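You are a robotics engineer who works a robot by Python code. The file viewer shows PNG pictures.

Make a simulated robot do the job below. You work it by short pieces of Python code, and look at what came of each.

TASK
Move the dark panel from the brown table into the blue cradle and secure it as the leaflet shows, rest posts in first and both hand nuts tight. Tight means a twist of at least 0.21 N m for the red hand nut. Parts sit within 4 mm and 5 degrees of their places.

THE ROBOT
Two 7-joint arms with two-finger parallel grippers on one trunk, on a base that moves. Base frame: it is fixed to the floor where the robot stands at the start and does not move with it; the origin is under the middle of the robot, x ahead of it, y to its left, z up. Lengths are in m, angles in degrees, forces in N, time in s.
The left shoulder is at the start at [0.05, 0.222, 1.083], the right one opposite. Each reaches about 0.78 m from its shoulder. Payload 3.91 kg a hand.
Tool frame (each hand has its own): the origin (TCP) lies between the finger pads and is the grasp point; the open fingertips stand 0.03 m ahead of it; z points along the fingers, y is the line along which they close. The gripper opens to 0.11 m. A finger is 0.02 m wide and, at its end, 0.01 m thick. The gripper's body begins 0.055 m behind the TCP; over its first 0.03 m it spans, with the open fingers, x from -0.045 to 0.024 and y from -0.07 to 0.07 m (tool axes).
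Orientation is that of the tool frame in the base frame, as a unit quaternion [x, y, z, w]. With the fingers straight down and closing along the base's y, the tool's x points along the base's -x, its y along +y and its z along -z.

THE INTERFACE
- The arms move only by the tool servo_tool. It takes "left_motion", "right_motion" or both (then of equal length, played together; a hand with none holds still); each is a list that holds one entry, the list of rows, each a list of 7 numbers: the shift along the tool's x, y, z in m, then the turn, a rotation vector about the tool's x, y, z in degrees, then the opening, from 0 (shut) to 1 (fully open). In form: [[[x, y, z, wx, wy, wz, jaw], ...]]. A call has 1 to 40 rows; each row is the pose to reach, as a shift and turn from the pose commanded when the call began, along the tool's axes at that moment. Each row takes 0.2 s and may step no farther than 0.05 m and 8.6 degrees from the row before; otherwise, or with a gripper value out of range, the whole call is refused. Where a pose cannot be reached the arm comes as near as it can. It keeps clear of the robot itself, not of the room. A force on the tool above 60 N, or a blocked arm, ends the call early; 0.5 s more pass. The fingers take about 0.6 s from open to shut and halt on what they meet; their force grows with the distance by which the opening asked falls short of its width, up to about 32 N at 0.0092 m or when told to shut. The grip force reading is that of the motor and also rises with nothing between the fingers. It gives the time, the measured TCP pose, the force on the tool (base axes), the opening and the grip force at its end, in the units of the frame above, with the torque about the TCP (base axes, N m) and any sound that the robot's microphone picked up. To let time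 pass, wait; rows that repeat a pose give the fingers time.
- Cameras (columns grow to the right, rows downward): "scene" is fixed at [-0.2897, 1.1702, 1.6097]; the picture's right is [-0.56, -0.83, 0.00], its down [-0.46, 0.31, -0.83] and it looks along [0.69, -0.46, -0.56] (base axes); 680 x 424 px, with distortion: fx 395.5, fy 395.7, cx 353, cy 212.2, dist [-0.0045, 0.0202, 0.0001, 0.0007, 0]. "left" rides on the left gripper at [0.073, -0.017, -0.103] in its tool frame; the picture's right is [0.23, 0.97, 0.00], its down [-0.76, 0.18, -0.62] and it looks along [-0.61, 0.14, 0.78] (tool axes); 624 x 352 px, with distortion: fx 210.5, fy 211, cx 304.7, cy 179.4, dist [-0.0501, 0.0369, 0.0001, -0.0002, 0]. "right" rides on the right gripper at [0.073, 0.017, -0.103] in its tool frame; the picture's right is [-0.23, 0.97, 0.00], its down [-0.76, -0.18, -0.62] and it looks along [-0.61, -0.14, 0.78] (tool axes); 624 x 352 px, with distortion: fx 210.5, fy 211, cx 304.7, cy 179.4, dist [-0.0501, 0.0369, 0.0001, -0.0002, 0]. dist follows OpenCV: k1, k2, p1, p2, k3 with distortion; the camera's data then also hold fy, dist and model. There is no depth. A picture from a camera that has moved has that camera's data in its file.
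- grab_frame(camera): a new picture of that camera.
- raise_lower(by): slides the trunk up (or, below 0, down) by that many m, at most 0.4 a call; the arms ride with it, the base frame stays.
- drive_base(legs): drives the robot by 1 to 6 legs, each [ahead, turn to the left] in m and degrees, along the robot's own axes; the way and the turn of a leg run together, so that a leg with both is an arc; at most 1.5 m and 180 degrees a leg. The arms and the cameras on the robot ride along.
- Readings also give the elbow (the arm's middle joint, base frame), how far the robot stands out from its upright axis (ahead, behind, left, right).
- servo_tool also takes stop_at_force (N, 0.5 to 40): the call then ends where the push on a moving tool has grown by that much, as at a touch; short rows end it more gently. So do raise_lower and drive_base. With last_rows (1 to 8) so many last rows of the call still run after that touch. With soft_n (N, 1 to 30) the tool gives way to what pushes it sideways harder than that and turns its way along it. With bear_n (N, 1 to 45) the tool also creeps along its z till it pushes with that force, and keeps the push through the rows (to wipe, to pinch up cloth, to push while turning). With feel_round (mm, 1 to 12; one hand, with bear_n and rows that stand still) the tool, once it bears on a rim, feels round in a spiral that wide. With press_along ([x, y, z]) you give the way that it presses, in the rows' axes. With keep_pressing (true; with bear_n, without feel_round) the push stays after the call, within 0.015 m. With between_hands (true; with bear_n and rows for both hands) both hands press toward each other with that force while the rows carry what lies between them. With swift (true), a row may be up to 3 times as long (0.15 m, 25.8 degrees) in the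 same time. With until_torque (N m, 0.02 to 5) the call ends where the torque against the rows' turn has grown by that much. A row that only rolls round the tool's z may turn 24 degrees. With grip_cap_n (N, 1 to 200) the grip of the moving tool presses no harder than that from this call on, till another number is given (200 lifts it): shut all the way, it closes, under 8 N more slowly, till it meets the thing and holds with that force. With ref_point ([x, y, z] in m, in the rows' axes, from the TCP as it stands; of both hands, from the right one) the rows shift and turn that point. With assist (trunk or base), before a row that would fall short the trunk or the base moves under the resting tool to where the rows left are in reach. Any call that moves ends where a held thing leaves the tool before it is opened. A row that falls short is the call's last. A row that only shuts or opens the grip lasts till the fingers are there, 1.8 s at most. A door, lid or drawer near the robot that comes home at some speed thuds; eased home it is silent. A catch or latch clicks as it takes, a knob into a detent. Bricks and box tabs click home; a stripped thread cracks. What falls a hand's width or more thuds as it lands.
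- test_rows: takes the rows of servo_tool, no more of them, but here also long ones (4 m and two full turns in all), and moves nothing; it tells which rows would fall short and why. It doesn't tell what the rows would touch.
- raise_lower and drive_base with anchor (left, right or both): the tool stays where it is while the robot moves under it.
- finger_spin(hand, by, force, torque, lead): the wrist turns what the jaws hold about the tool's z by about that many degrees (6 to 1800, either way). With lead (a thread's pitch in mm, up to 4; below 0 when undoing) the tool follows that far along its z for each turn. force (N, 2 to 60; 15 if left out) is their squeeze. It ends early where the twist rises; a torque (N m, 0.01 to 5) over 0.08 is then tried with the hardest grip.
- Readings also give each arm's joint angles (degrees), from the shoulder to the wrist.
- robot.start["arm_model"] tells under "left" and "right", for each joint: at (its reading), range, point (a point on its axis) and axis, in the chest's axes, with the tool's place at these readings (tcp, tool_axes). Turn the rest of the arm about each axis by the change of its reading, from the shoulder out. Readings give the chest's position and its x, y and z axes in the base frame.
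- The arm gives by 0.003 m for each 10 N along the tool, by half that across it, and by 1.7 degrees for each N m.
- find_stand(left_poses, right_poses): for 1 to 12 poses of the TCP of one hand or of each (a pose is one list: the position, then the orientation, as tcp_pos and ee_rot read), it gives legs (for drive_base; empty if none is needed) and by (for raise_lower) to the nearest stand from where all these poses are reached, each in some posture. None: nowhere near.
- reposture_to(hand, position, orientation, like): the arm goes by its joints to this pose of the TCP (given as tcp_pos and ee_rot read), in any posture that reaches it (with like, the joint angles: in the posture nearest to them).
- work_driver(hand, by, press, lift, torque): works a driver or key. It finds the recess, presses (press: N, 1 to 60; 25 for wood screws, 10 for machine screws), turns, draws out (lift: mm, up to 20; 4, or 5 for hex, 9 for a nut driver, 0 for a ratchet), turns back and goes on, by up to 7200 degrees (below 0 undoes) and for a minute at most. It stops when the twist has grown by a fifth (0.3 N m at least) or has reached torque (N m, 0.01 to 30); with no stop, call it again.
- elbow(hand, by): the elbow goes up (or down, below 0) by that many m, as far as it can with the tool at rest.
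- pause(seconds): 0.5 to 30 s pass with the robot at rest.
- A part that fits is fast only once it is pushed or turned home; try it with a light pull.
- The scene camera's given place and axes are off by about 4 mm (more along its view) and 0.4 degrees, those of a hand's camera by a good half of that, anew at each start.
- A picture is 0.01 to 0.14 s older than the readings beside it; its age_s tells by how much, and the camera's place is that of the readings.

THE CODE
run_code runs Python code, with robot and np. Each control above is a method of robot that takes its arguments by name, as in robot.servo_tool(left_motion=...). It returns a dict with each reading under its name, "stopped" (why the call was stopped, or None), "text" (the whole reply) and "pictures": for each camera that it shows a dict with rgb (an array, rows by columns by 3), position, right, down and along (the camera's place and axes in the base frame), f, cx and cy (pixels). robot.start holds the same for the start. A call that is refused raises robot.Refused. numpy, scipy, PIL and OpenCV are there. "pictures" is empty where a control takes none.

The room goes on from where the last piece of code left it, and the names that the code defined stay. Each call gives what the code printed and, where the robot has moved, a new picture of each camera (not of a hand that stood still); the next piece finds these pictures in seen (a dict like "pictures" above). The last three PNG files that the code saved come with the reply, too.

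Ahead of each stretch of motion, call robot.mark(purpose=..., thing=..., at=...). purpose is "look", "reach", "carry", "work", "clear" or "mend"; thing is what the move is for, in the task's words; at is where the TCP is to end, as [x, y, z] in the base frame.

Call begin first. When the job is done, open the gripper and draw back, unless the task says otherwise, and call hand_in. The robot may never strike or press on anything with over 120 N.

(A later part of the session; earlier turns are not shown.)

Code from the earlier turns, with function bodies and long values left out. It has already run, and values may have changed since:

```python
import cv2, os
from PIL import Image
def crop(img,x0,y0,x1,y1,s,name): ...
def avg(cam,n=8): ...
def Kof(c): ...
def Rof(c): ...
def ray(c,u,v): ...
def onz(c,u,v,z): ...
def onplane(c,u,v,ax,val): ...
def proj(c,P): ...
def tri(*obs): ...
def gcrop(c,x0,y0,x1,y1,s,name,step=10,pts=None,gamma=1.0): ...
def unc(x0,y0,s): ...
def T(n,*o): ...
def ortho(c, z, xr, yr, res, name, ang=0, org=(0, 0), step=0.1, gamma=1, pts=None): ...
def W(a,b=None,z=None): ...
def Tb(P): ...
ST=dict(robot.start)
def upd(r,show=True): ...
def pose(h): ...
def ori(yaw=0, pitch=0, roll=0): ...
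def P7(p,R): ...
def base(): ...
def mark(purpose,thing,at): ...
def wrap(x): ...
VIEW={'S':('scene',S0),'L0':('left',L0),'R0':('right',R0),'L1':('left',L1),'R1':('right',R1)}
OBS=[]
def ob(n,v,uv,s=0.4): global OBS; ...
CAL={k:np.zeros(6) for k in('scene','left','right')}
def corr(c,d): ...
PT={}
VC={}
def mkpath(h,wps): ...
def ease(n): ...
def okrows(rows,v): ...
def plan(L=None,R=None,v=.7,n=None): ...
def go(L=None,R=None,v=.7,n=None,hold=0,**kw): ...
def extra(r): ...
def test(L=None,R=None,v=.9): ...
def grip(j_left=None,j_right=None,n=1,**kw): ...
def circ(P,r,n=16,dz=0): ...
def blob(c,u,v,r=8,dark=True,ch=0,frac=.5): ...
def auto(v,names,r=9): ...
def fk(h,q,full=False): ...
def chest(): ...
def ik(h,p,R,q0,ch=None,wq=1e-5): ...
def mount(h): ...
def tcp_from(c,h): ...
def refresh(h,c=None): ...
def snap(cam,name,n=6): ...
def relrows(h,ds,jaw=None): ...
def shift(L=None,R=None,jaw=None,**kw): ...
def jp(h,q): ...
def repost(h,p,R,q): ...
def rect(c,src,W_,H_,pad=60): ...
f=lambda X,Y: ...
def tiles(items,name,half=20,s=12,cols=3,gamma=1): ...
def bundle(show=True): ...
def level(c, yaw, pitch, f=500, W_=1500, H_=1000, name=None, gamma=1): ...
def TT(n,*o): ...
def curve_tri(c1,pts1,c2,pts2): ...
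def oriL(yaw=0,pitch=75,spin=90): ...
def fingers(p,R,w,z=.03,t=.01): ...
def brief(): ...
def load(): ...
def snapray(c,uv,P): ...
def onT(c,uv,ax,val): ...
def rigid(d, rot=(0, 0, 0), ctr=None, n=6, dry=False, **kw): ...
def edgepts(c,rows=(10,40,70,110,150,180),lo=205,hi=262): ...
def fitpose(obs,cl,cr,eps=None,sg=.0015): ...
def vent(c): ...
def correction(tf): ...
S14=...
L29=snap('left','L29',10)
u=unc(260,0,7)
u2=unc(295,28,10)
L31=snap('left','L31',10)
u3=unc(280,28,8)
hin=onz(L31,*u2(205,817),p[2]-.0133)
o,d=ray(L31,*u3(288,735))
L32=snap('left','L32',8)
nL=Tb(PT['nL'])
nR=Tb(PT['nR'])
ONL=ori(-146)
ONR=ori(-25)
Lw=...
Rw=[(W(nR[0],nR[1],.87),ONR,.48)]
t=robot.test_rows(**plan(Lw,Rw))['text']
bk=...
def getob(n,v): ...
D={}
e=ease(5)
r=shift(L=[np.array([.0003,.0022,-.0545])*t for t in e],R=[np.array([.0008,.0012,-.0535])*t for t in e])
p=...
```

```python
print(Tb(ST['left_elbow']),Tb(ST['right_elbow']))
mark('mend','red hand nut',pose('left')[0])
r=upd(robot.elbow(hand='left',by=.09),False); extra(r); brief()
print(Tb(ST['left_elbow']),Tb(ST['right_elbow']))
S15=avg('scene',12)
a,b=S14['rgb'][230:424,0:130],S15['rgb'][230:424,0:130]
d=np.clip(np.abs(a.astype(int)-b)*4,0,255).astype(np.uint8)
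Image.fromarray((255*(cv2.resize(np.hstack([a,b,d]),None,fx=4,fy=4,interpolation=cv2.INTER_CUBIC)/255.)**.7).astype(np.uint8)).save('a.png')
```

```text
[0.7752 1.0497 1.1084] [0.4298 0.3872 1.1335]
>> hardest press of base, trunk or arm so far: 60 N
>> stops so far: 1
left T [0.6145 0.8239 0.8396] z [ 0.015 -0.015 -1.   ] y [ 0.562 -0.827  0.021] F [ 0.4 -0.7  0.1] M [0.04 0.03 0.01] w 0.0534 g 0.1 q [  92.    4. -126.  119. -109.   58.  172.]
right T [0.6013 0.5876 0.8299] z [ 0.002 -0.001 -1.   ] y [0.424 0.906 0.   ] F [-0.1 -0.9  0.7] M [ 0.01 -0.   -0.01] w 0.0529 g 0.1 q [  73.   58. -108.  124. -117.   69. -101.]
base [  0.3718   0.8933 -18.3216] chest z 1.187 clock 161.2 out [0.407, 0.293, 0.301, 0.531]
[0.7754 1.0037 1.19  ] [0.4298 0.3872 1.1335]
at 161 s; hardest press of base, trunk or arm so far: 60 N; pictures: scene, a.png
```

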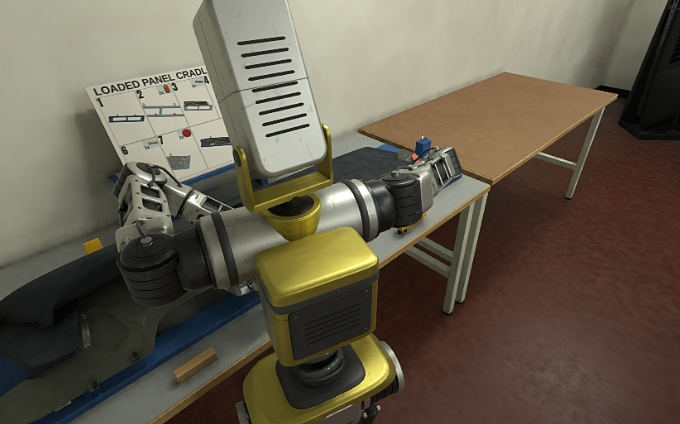

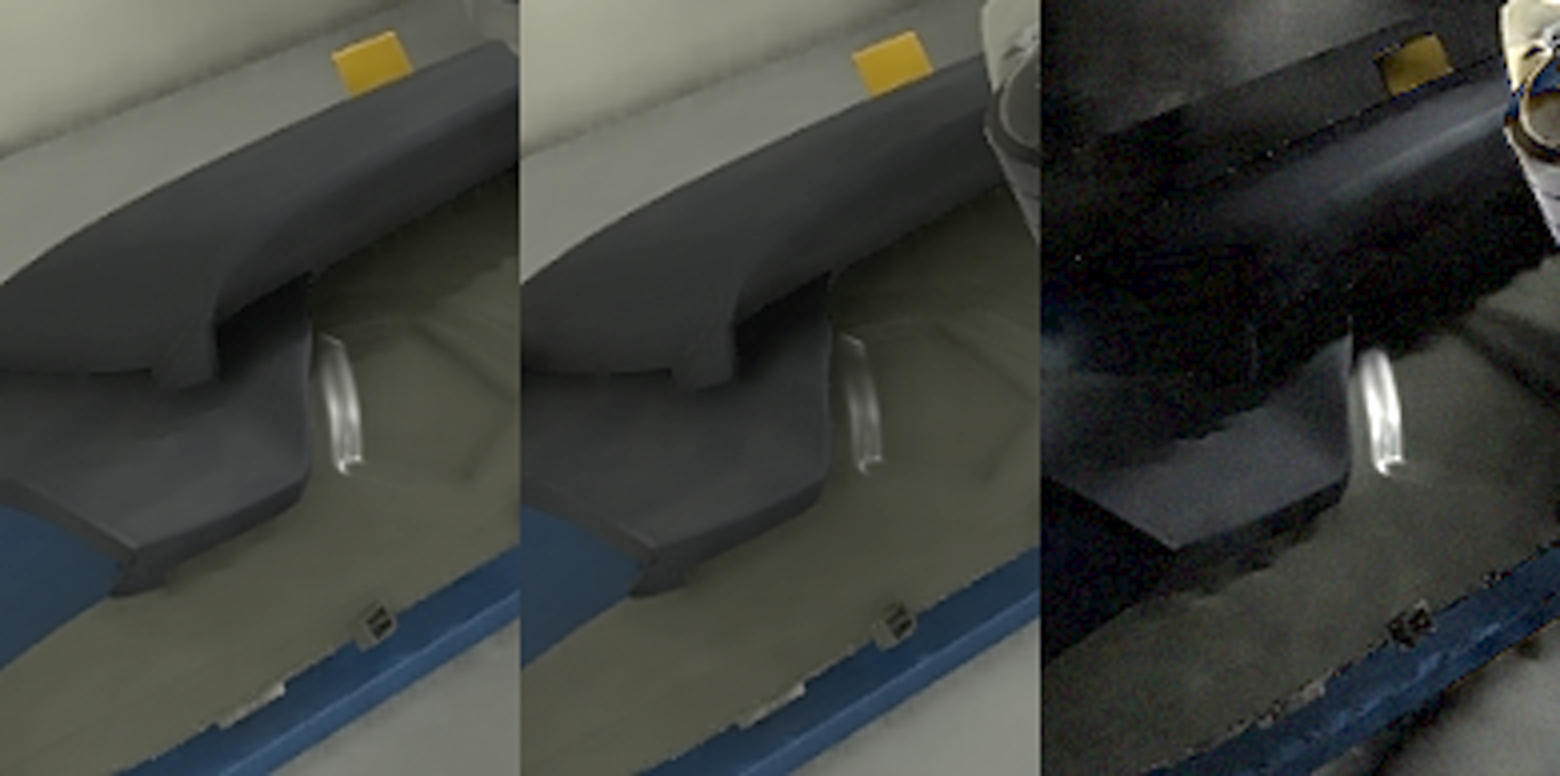

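```python
ONL=ori(-156)
pl=tcp_from(VIEW['L34'][1],'left')[0]; tl=onz(corr(VIEW['L34'][1],CAL['left']),*getob('nL','L34'),.7995); dl=tl-pl; dl[2]=.817-(pl[2]+pose('left')[0][2])/2
print(Tb(dl))
mark('reach','red hand nut',tl+[0,0,.017])
r=go(L=[(pose('left')[0]+dl*[1,1,.3],ori(-152),.48),(pose('left')[0]+dl,ONL,.48)],R=[(pose('right')[0]+W(0,.0004,-.0128),pose('right')[1],.48)],v=.3)
print(Tb(ST['left_elbow']))
L35=snap('left','L35',8); R35=snap('right','R35',8)
auto('L35',['nL'],14); auto('R35',['nR'],14)
for h,v,n in(('left','L35','nL'),('right','R35','nR')):
    p,R=tcp_from(VIEW[v][1],h); c=corr(VIEW[v][1],CAL[h]); D[h]=R.inv().apply(onz(c,*getob(n,v),.7997)-p); print(h,'tool frame',D[h])
```

```text
[-0.0071  0.0046 -0.0224]
>> left joints allow a turn about the tool's z of: [350.0, -60.0]
>> right joints allow a turn about the tool's z of: [280.0, -80.0]
>> hardest press of base, trunk or arm so far: 60 N
>> stops so far: 1
left T [0.6072 0.8278 0.8179] z [-0.002  0.004 -1.   ] y [ 0.404 -0.915 -0.004] F [0.4 0.6 0.2] M [0.04 0.03 0.  ] w 0.0534 g 0.1 q [  83.    8. -123.  117. -113.   64.  159.]
right T [0.6002 0.5883 0.817 ] z [ 0.002 -0.001 -1.   ] y [0.422 0.907 0.   ] F [ 0.8  0.1 -0.1] M [-0.01 -0.02 -0.03] w 0.0529 g 0.1 q [  72.   57. -109.  122. -118.   68. -101.]
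base [  0.3709   0.8934 -18.3216] chest z 1.187 clock 162.5 out [0.409, 0.293, 0.315, 0.528]
[0.7762 1.0216 1.1406]
L35 nL [300.8 152.1] [ 1.62 -0.65] 115.046875
R35 nR [304.7 153.7] [ 1.46 -0.41] 96.890625
left tool frame [-0.0002 -0.0003  0.0168]
right tool frame [-0.0005  0.0005  0.0184]
at 163 s; hardest press of base, trunk or arm so far: 60 N; pictures: scene, right, left
```

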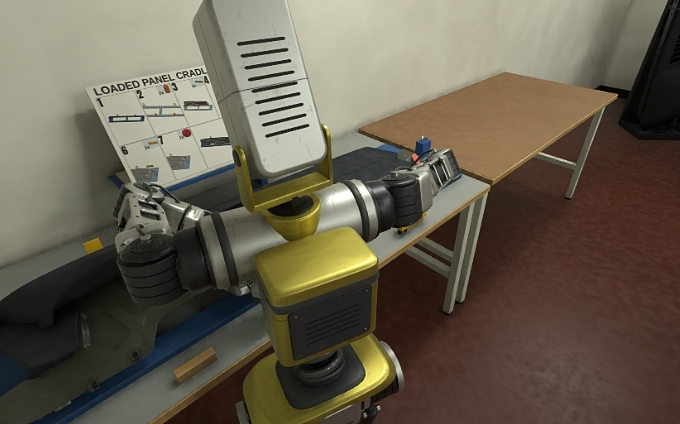

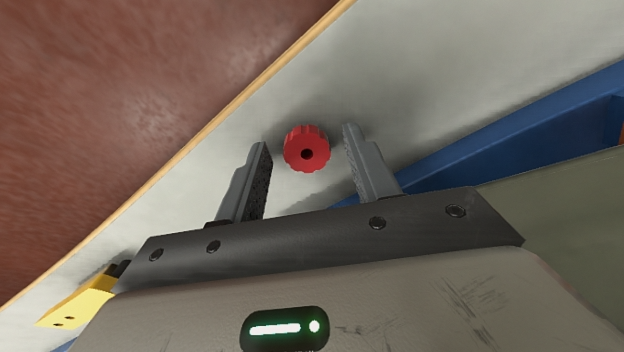

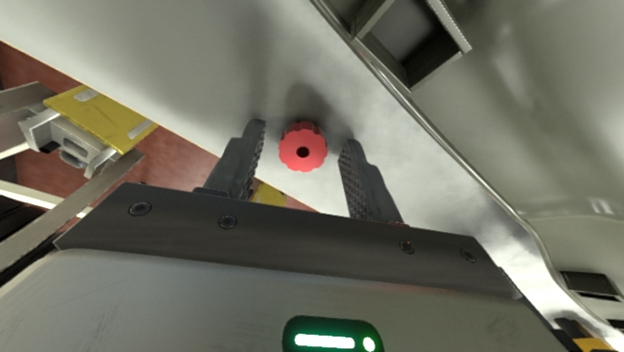

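```python
r=grip(0,0)
sL_=Tb(PT['studL']); ONS=ori(-140)
Lw=[(W(.607,.828,.93),ONL,0),(W(.66,.85,1.07),ONL,0),(W(.82,.99,1.11),ori(-150),0),(W(.90,1.24,1.10),ori(-145),0),(W(sL_[0],sL_[1]-.01,1.04),ONS,0),(W(sL_[0],sL_[1],1.005),ONS,0)]
Rw=[(W(.60,.588,.90),ONR,0),(W(.62,.57,1.02),ONR,0)]
t=robot.test_rows(**plan(Lw,Rw))['text'];print(t)
if 'every row' in t and .027<ST['left_gripper_width']<.034 and .027<ST['right_gripper_width']<.034:
    mark('carry','red hand nut',W(sL_[0],sL_[1],.985))
    r=go(Lw,Rw)
    L36=snap('left','L36',10)
    gcrop(L36,230,50,400,190,7,'a.png',pts=proj(L36,np.vstack([circ(PT['studL'],.004,12),circ(W(.9145,1.471,.9335),.0045,12)])))
```

```text
>> left joints allow a turn about the tool's z of: [350.0, -60.0]
>> right joints allow a turn about the tool's z of: [280.0, -80.0]
>> hardest press of base, trunk or arm so far: 60 N
>> stops so far: 1
left T [0.6072 0.8278 0.818 ] z [-0.002  0.004 -1.   ] y [ 0.404 -0.915 -0.004] F [ 0.6  0.4 -0.5] M [0.04 0.   0.03] w 0.0305 g 31.4 q [  83.    8. -123.  117. -113.   64.  159.]
right T [0.6002 0.5882 0.8171] z [ 0.002 -0.001 -1.   ] y [0.424 0.906 0.   ] F [0.7 0.1 0.7] M [0.   0.01 0.01] w 0.0309 g 31.2 q [  72.   57. -109.  122. -118.   68. -101.]
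base [  0.3709   0.8934 -18.3216] chest z 1.187 clock 163.5 out [0.409, 0.293, 0.315, 0.528]
every row is in reach
>> left joints allow a turn about the tool's z of: [190.0, -140.0]
>> right joints allow a turn about the tool's z of: [280.0, -60.0]
>> hardest press of base, trunk or arm so far: 60 N
>> stops so far: 1
left T [0.9111 1.4419 1.0021] z [ 0.003 -0.003 -1.   ] y [ 0.645 -0.765  0.004] F [-0.1  0.  -0.3] M [ 0.01 -0.01  0.03] w 0.0305 g 32.3 q [ 93.  82. -93.  49. -89.  90.  25.]
right T [0.6206 0.5703 1.0202] z [ 0.002 -0.001 -1.   ] y [0.422 0.907 0.   ] F [ 0.5 -0.2 -0.7] M [-0.   -0.01  0.  ] w 0.0309 g 31.5 q [  95.   64.  -91.  129.  -86.   91. -108.]
base [  0.3723   0.8945 -18.3216] chest z 1.1888 clock 171.0 out [0.4, 0.293, 0.786, 0.541]
at 171 s; hardest press of base, trunk or arm so far: 60 N; pictures: scene, right, left, a.png
```

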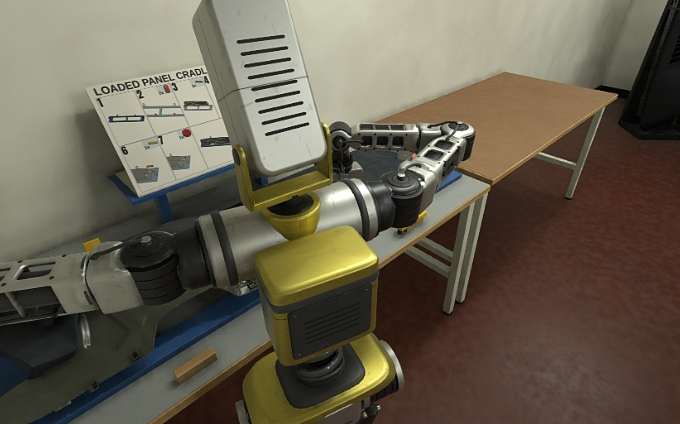

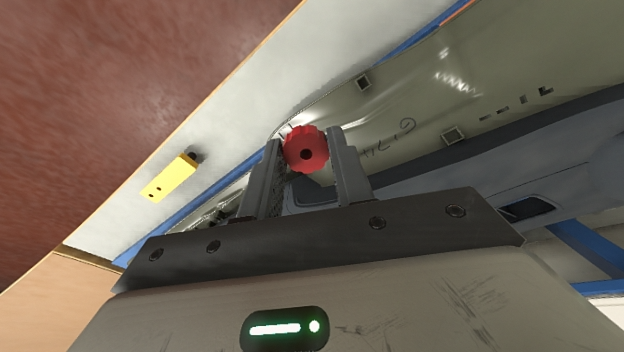

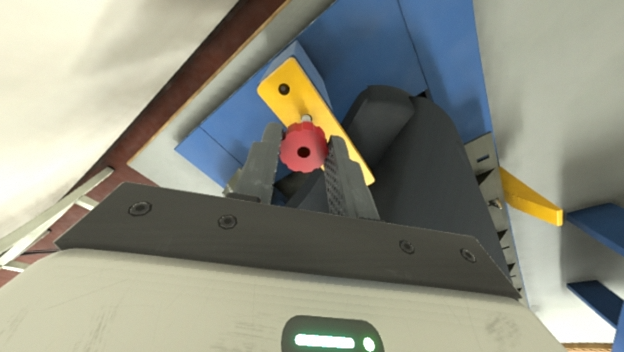

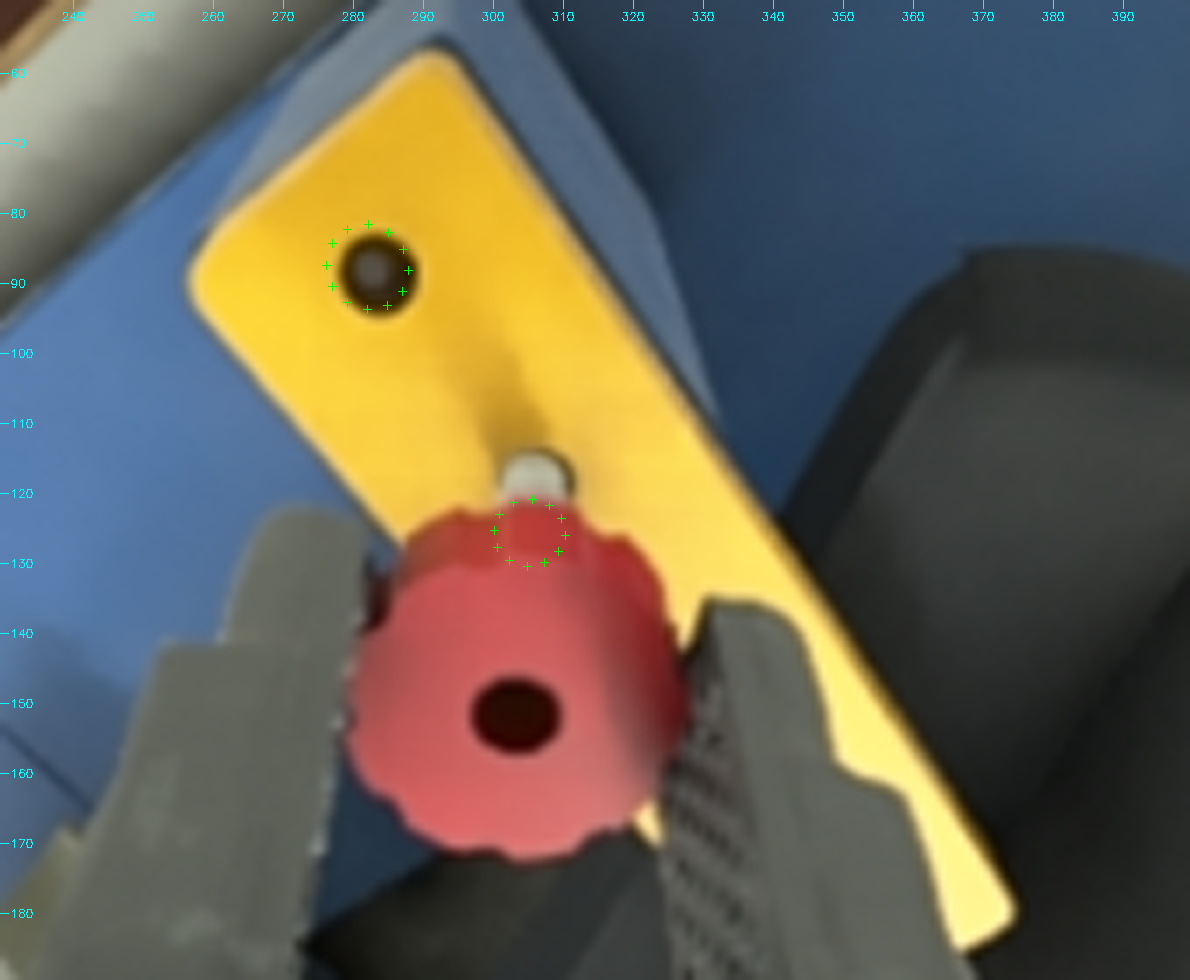

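```python
u4=unc(230,50,7); p,R=pose('left')
hb=Tb(onz(L36,*u4(535,485),.9335)); ho=Tb(onz(L36,*u4(379,276),.9335)); nt=Tb(onz(L36,*u4(516,716),p[2]-.0173))
print(Tb(p),hb,ho-[.0003,.03,0],nt)
d=(hb+ho-[.0003,.03,0])/2-nt; print(d)
gcrop(L36,465,170,535,240,10,'a.png',gamma=.8)
gap=p[2]-.037-.948; print('gap',gap)
r=shift(L=[[d[0],d[1],-z] for z in(.006,gap-.004,gap-.001,gap+.002,gap+.005,gap+.008)],stop_at_force=4)
L37=snap('left','L37',10)
gcrop(L37,230,50,400,190,7,'b.png')
```

```text
[0.9122 1.4412 1.0031] [0.9143 1.4397 0.9335] [0.9146 1.4395 0.9335] [0.912  1.4404 0.9858]
[ 0.0025 -0.0008 -0.0523]
gap 0.01806252528488972
>> left joints allow a turn about the tool's z of: [190.0, -140.0]
>> hardest press of base, trunk or arm so far: 60 N
>> stops so far: 1
left T [0.9138 1.4421 0.9756] z [ 0.003 -0.003 -1.   ] y [ 0.646 -0.763  0.004] F [-0.6 -0.5 -0.4] M [-0.01  0.01 -0.01] w 0.0305 g 32.3 q [ 89.  81. -94.  48. -86.  86.  25.]
right T [0.6205 0.5704 1.02  ] z [ 0.002 -0.001 -1.   ] y [0.422 0.907 0.   ] F [ 0.1 -0.5  0.2] M [ 0.    0.   -0.01] w 0.0309 g 31.6 q [  95.   64.  -91.  129.  -86.   91. -108.]
base [  0.3723   0.8946 -18.3216] chest z 1.1887 clock 172.7 out [0.403, 0.293, 0.787, 0.541]
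at 173 s; hardest press of base, trunk or arm so far: 60 N; pictures: scene, left, a.png, b.png
```

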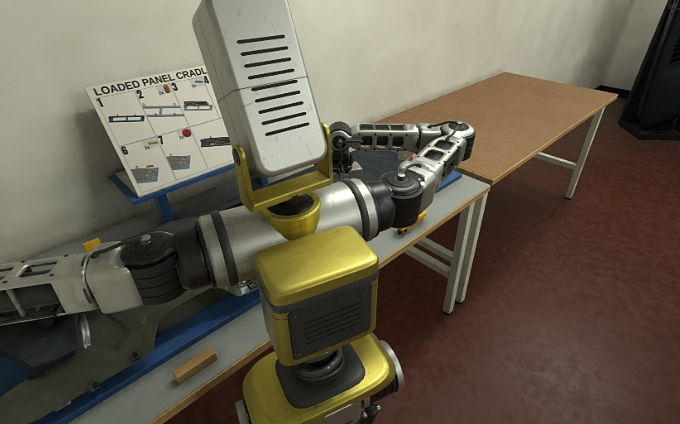

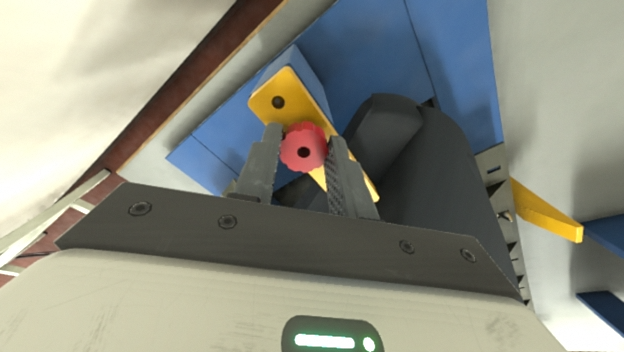

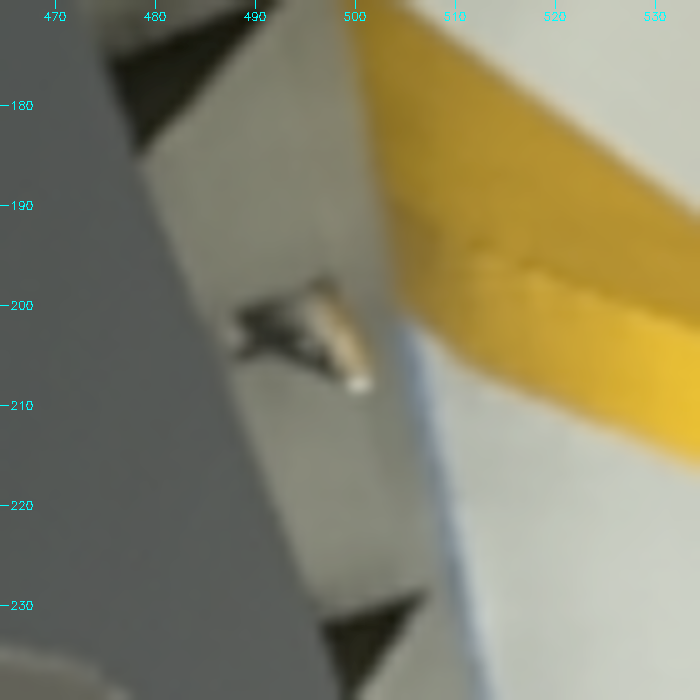

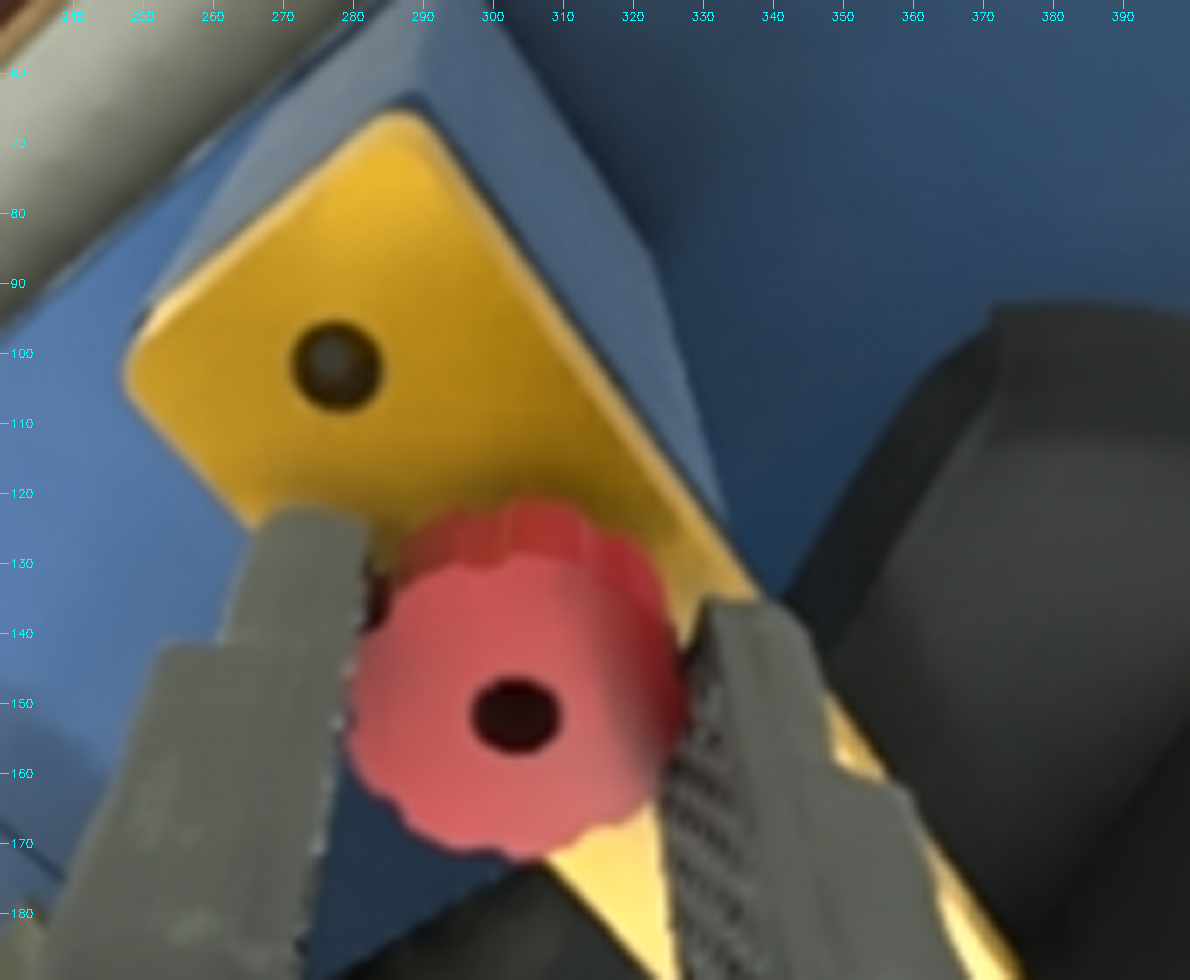

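```python
r=shift(L=[[0,0,-z] for z in(.0015,.003,.0045,.006,.0075,.009)],stop_at_force=4)
L38=snap('left','L38',10); print(Tb(pose('left')[0]))
for v in('L36','L37','L38'):
    c=VC[v]; p,R=tcp_from(VIEW[v][1],'left'); uv=proj(c,W(.9147,1.4697,.9335))[0]; b,a=blob(c,*uv,11); print(v,Tb(p),b,a,Tb(onz(c,*b,.9335)-p))
gcrop(L38,230,50,400,190,7,'b.png')
```

```text
>> left joints allow a turn about the tool's z of: [190.0, -140.0]
>> hardest press of base, trunk or arm so far: 60 N
>> stops so far: 1
>> stopped in row 4 (left hand): the force on the tool changed by as much as was asked; the commanded pose now lies on the row's line, as far along as the tool got
left T [0.9136 1.4423 0.9739] z [ 0.002 -0.001 -1.   ] y [ 0.646 -0.763  0.003] F [0.4 0.3 0.9] M [0.03 0.03 0.01] w 0.0304 g 32.0 q [ 88.  81. -94.  48. -86.  85.  25.]
right T [0.6205 0.5703 1.02  ] z [ 0.002 -0.001 -1.   ] y [0.422 0.907 0.   ] F [ 0.7 -0.4 -0.1] M [ 0.   -0.03 -0.03] w 0.0309 g 32.0 q [  95.   64.  -91.  129.  -86.   91. -108.]
base [  0.3723   0.8945 -18.3273] chest z 1.1887 clock 174.1 out [0.403, 0.293, 0.786, 0.541]
[0.9147 1.4404 0.9753]
L36 [0.9122 1.4412 1.0031] [283.5956  88.7627] 100.046875 [ 0.0028  0.0285 -0.0696]
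L37 [0.9149 1.4423 0.9769] [277.7215 102.0044] 128.9375 [ 0.0002  0.0284 -0.0434]
L38 [0.9147 1.4404 0.9753] [277.5253 102.2935] 137.1875 [ 0.0004  0.0288 -0.0418]
at 174 s; hardest press of base, trunk or arm so far: 60 N; pictures: scene, b.png
```

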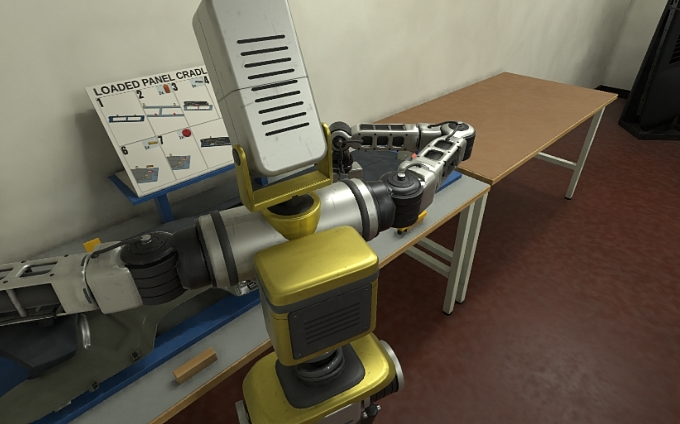

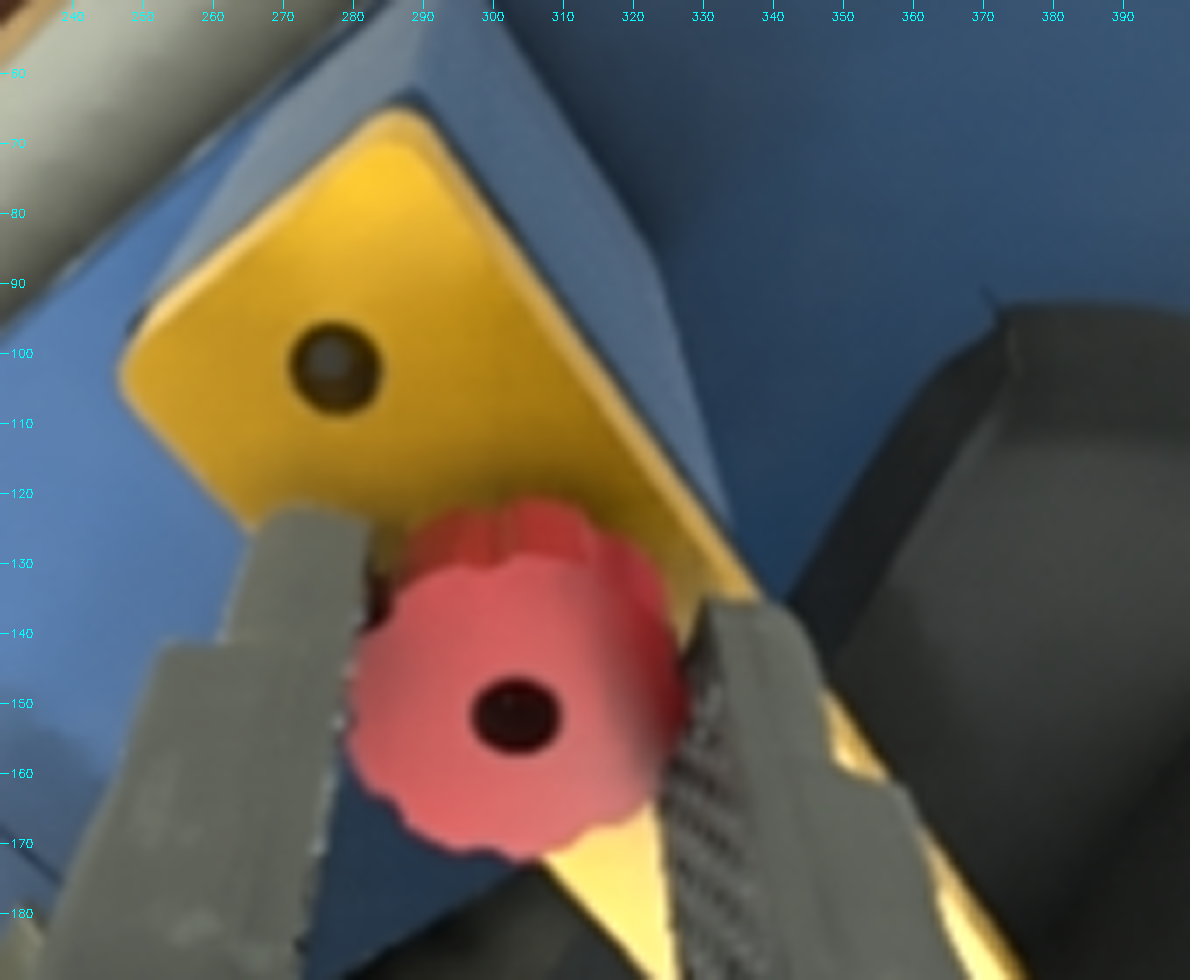

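```python
mark('work','red hand nut',pose('left')[0]-[0,0,.005])
r=upd(robot.finger_spin(hand='left',by=1800,lead=1.25,torque=.32),False); extra(r); brief()
L39=snap('left','L39',10)
gcrop(L39,230,50,400,190,7,'b.png')
```

```text
>> hardest press of base, trunk or arm so far: 60 N
>> stops so far: 1
>> fingers rolled: 1445.0
>> strokes: 11
>> stopped: the twist at the wrist rose to the torque asked for
left T [0.9135 1.4412 0.969 ] z [-0.001 -0.008 -1.   ] y [ 0.476 -0.879  0.007] F [-0.6  0.8 -0.3] M [ 0.02 -0.01  0.03] w 0.0476 g 0.0 q [  51.   78.  -42.   47. -101.   92.   12.]
right T [0.6205 0.5703 1.02  ] z [ 0.002 -0.001 -1.   ] y [0.422 0.907 0.   ] F [ 0.6 -0.1 -0.9] M [ 0.01  0.01 -0.01] w 0.0309 g 32.2 q [  95.   64.  -91.  129.  -86.   91. -108.]
base [  0.3723   0.8945 -18.3216] chest z 1.1887 clock 235.9 out [0.401, 0.293, 0.781, 0.541]
at 236 s; hardest press of base, trunk or arm so far: 60 N; pictures: scene, left, b.png
```

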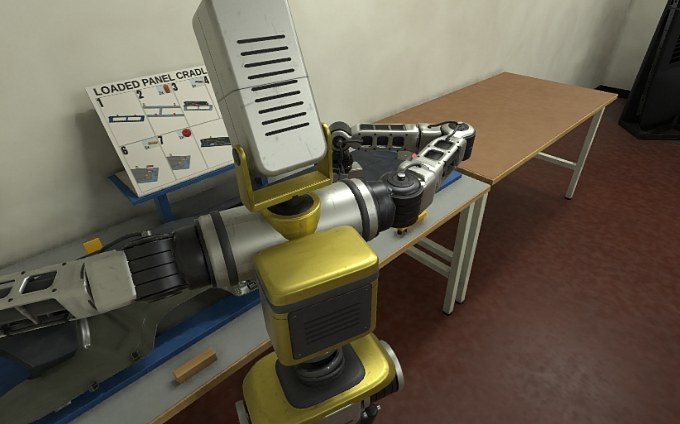

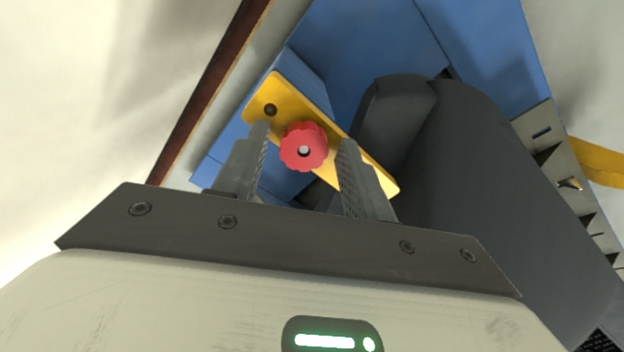

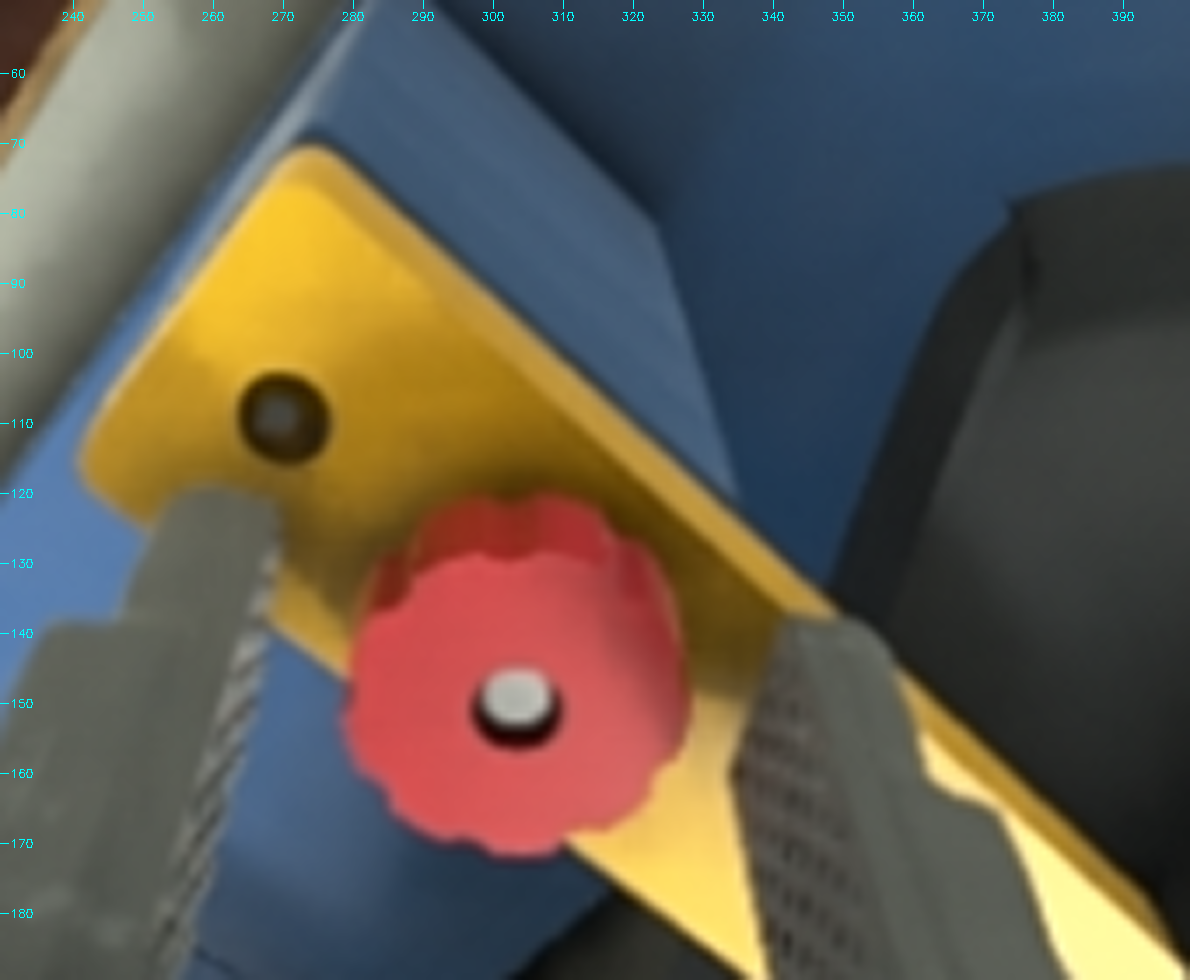

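```python
p,R=pose('left'); pt=Tb(p)
Lw=[(p+[0,0,.05],R,.45),(W(.90,1.28,1.10),ori(-190),.5),(W(.86,1.13,1.12),ori(-240),.52),(W(.84,1.03,1.12),ori(-288),.52)]
t=robot.test_rows(**plan(Lw))['text'];print(t)
if 'every row' in t:
    mark('clear','red hand nut',Lw[-1][0])
    r=go(L=Lw,v=.8); print(Tb(ST['left_elbow']))
    if not r['stopped']:
        mark('reach','right clamp bar',W(.597,.261,.837))
        r=upd(robot.drive_base(legs=[[-.14,0],[0,-72],[.97,0]]),False); extra(r); brief()
```

```text
every row is in reach
>> left joints allow a turn about the tool's z of: [130.0, -210.0]
>> hardest press of base, trunk or arm so far: 60 N
>> stops so far: 1
left T [0.8405 1.0305 1.1212] z [ 0.002 -0.003 -1.   ] y [-0.952  0.306 -0.003] F [ 0.2 -0.4  0.5] M [ 0.02 -0.01 -0.02] w 0.0555 g 0.1 q [ 99.  61. -78. 108. -79. 107. -40.]
right T [0.6206 0.5704 1.0201] z [ 0.002 -0.001 -1.   ] y [0.422 0.907 0.   ] F [ 0.1 -0.2  1.3] M [ 0.   -0.03  0.  ] w 0.0309 g 32.0 q [  95.   64.  -90.  129.  -86.   92. -108.]
base [  0.3723   0.8946 -18.3216] chest z 1.1888 clock 241.0 out [0.458, 0.293, 0.539, 0.54]
[0.7209 1.2756 1.2188]
>> hardest press of base, trunk or arm so far: 60 N
>> stops so far: 1
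left T [ 0.5197 -0.4482  1.1199] z [-0.004 -0.002 -1.   ] y [-0.011  1.    -0.002] F [-0.7  0.  -0.4] M [ 0.02 -0.   -0.01] w 0.0555 g 0.0 q [ 99.  61. -78. 108. -79. 108. -40.]
right T [ 0.0145 -0.3849  1.0202] z [ 0.001 -0.004 -1.   ] y [ 0.994 -0.11   0.001] F [-0.8  0.3  0.1] M [ 0.   -0.04  0.  ] w 0.0309 g 31.8 q [  94.   64.  -90.  129.  -86.   92. -108.]
base [  0.2419  -0.0474 -89.7401] chest z 1.1895 clock 250.2 out [0.457, 0.293, 0.539, 0.541]
at 250 s; hardest press of base, trunk or arm so far: 60 N; pictures: scene, right, left
```

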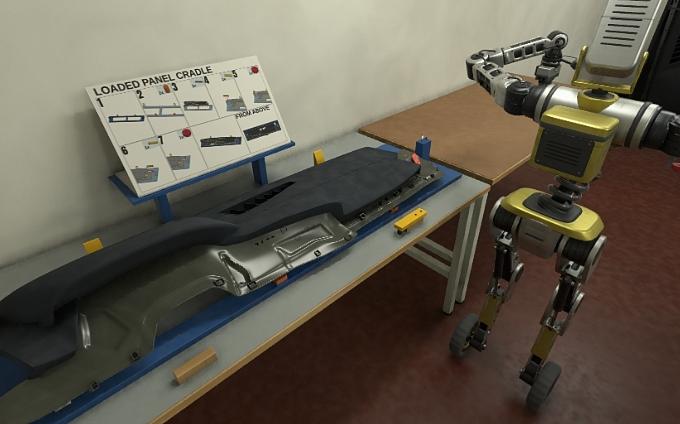

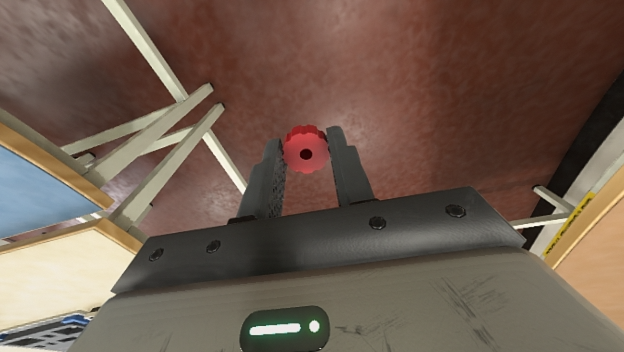

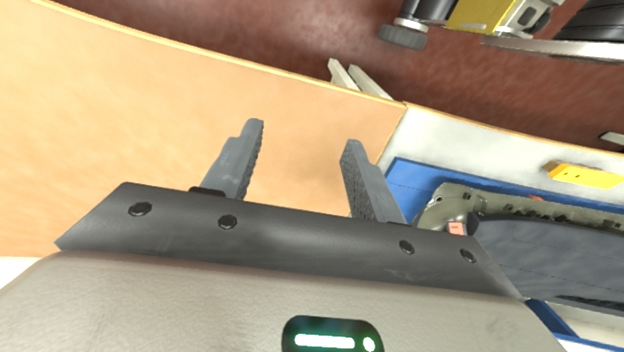

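```python
S16=avg('scene',12)
r=upd(robot.drive_base(legs=[[0,89]]),False); extra(r); brief()
c1,c2=Tb(PT['cR1']),Tb(PT['cR2']); print(c1,c2)
OCR=ori(89.5)
Lw=[(W(c2[0],c2[1]+.03,.895),OCR,.52)]
t=robot.test_rows(**plan(Lw))['text'];print(t)
if 'every row' in t:
    r=go(L=Lw,v=.7); print(Tb(ST['left_elbow']))
    L40=snap('left','L40',8); auto('L40',['cR1','cR2'],14)
    h1,h2=Tb(onz(L40,*getob('cR1','L40'),.822)),Tb(onz(L40,*getob('cR2','L40'),.822)); print(h1,h2,Tb(pose('left')[0]))
gcrop(S16,200,130,470,310,6,'a.png',gamma=.7)
```

```text
>> hardest press of base, trunk or arm so far: 60 N
>> stops so far: 1
left T [0.6478 0.2178 1.1205] z [-0.002 -0.004 -1.   ] y [-1.     0.017  0.002] F [1. 0. 1.] M [ 0.03 -0.01 -0.02] w 0.0555 g 0.2 q [ 99.  61. -78. 108. -79. 108. -40.]
right T [ 0.574  -0.2854  1.0209] z [ 0.004 -0.003 -1.   ] y [ 0.139  0.99  -0.002] F [0.1 0.4 0.1] M [0.   0.02 0.01] w 0.0309 g 31.6 q [  94.   64.  -90.  129.  -86.   92. -108.]
base [ 0.242  -0.0483 -1.4236] chest z 1.1887 clock 254.4 out [0.458, 0.293, 0.538, 0.541]
[0.5969 0.2016 0.8229] [0.5972 0.2316 0.8227]
every row is in reach
>> left joints allow a turn about the tool's z of: [130.0, -210.0]
>> hardest press of base, trunk or arm so far: 60 N
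>> stops so far: 1
left T [0.6008 0.2641 0.895 ] z [ 0.003  0.003 -1.   ] y [-1.     0.013 -0.003] F [0.7 0.6 1.1] M [-0.01  0.01 -0.01] w 0.0555 g 0.1 q [  71.   75.  -90.  119. -104.   76.  -44.]
right T [ 0.5741 -0.285   1.0209] z [ 0.004 -0.003 -1.   ] y [ 0.139  0.99  -0.002] F [-0.3 -0.6  0.8] M [-0.   -0.01  0.01] w 0.0309 g 32.0 q [  94.   64.  -90.  129.  -86.   92. -108.]
base [ 0.2421 -0.048  -1.4067] chest z 1.1887 clock 256.7 out [0.407, 0.293, 0.567, 0.54]
[0.3963 0.4536 1.1573]
L40 cR1 [328.7  33.9] [-0.59 -0.54] 135.65625
L40 cR2 [317.4  79.5] [-0.55 -0.35] 90.625
[0.5973 0.2014 0.822 ] [0.5976 0.2316 0.822 ] [0.601  0.2635 0.8948]
at 257 s; hardest press of base, trunk or arm so far: 60 N; pictures: scene, right, left, a.png
```

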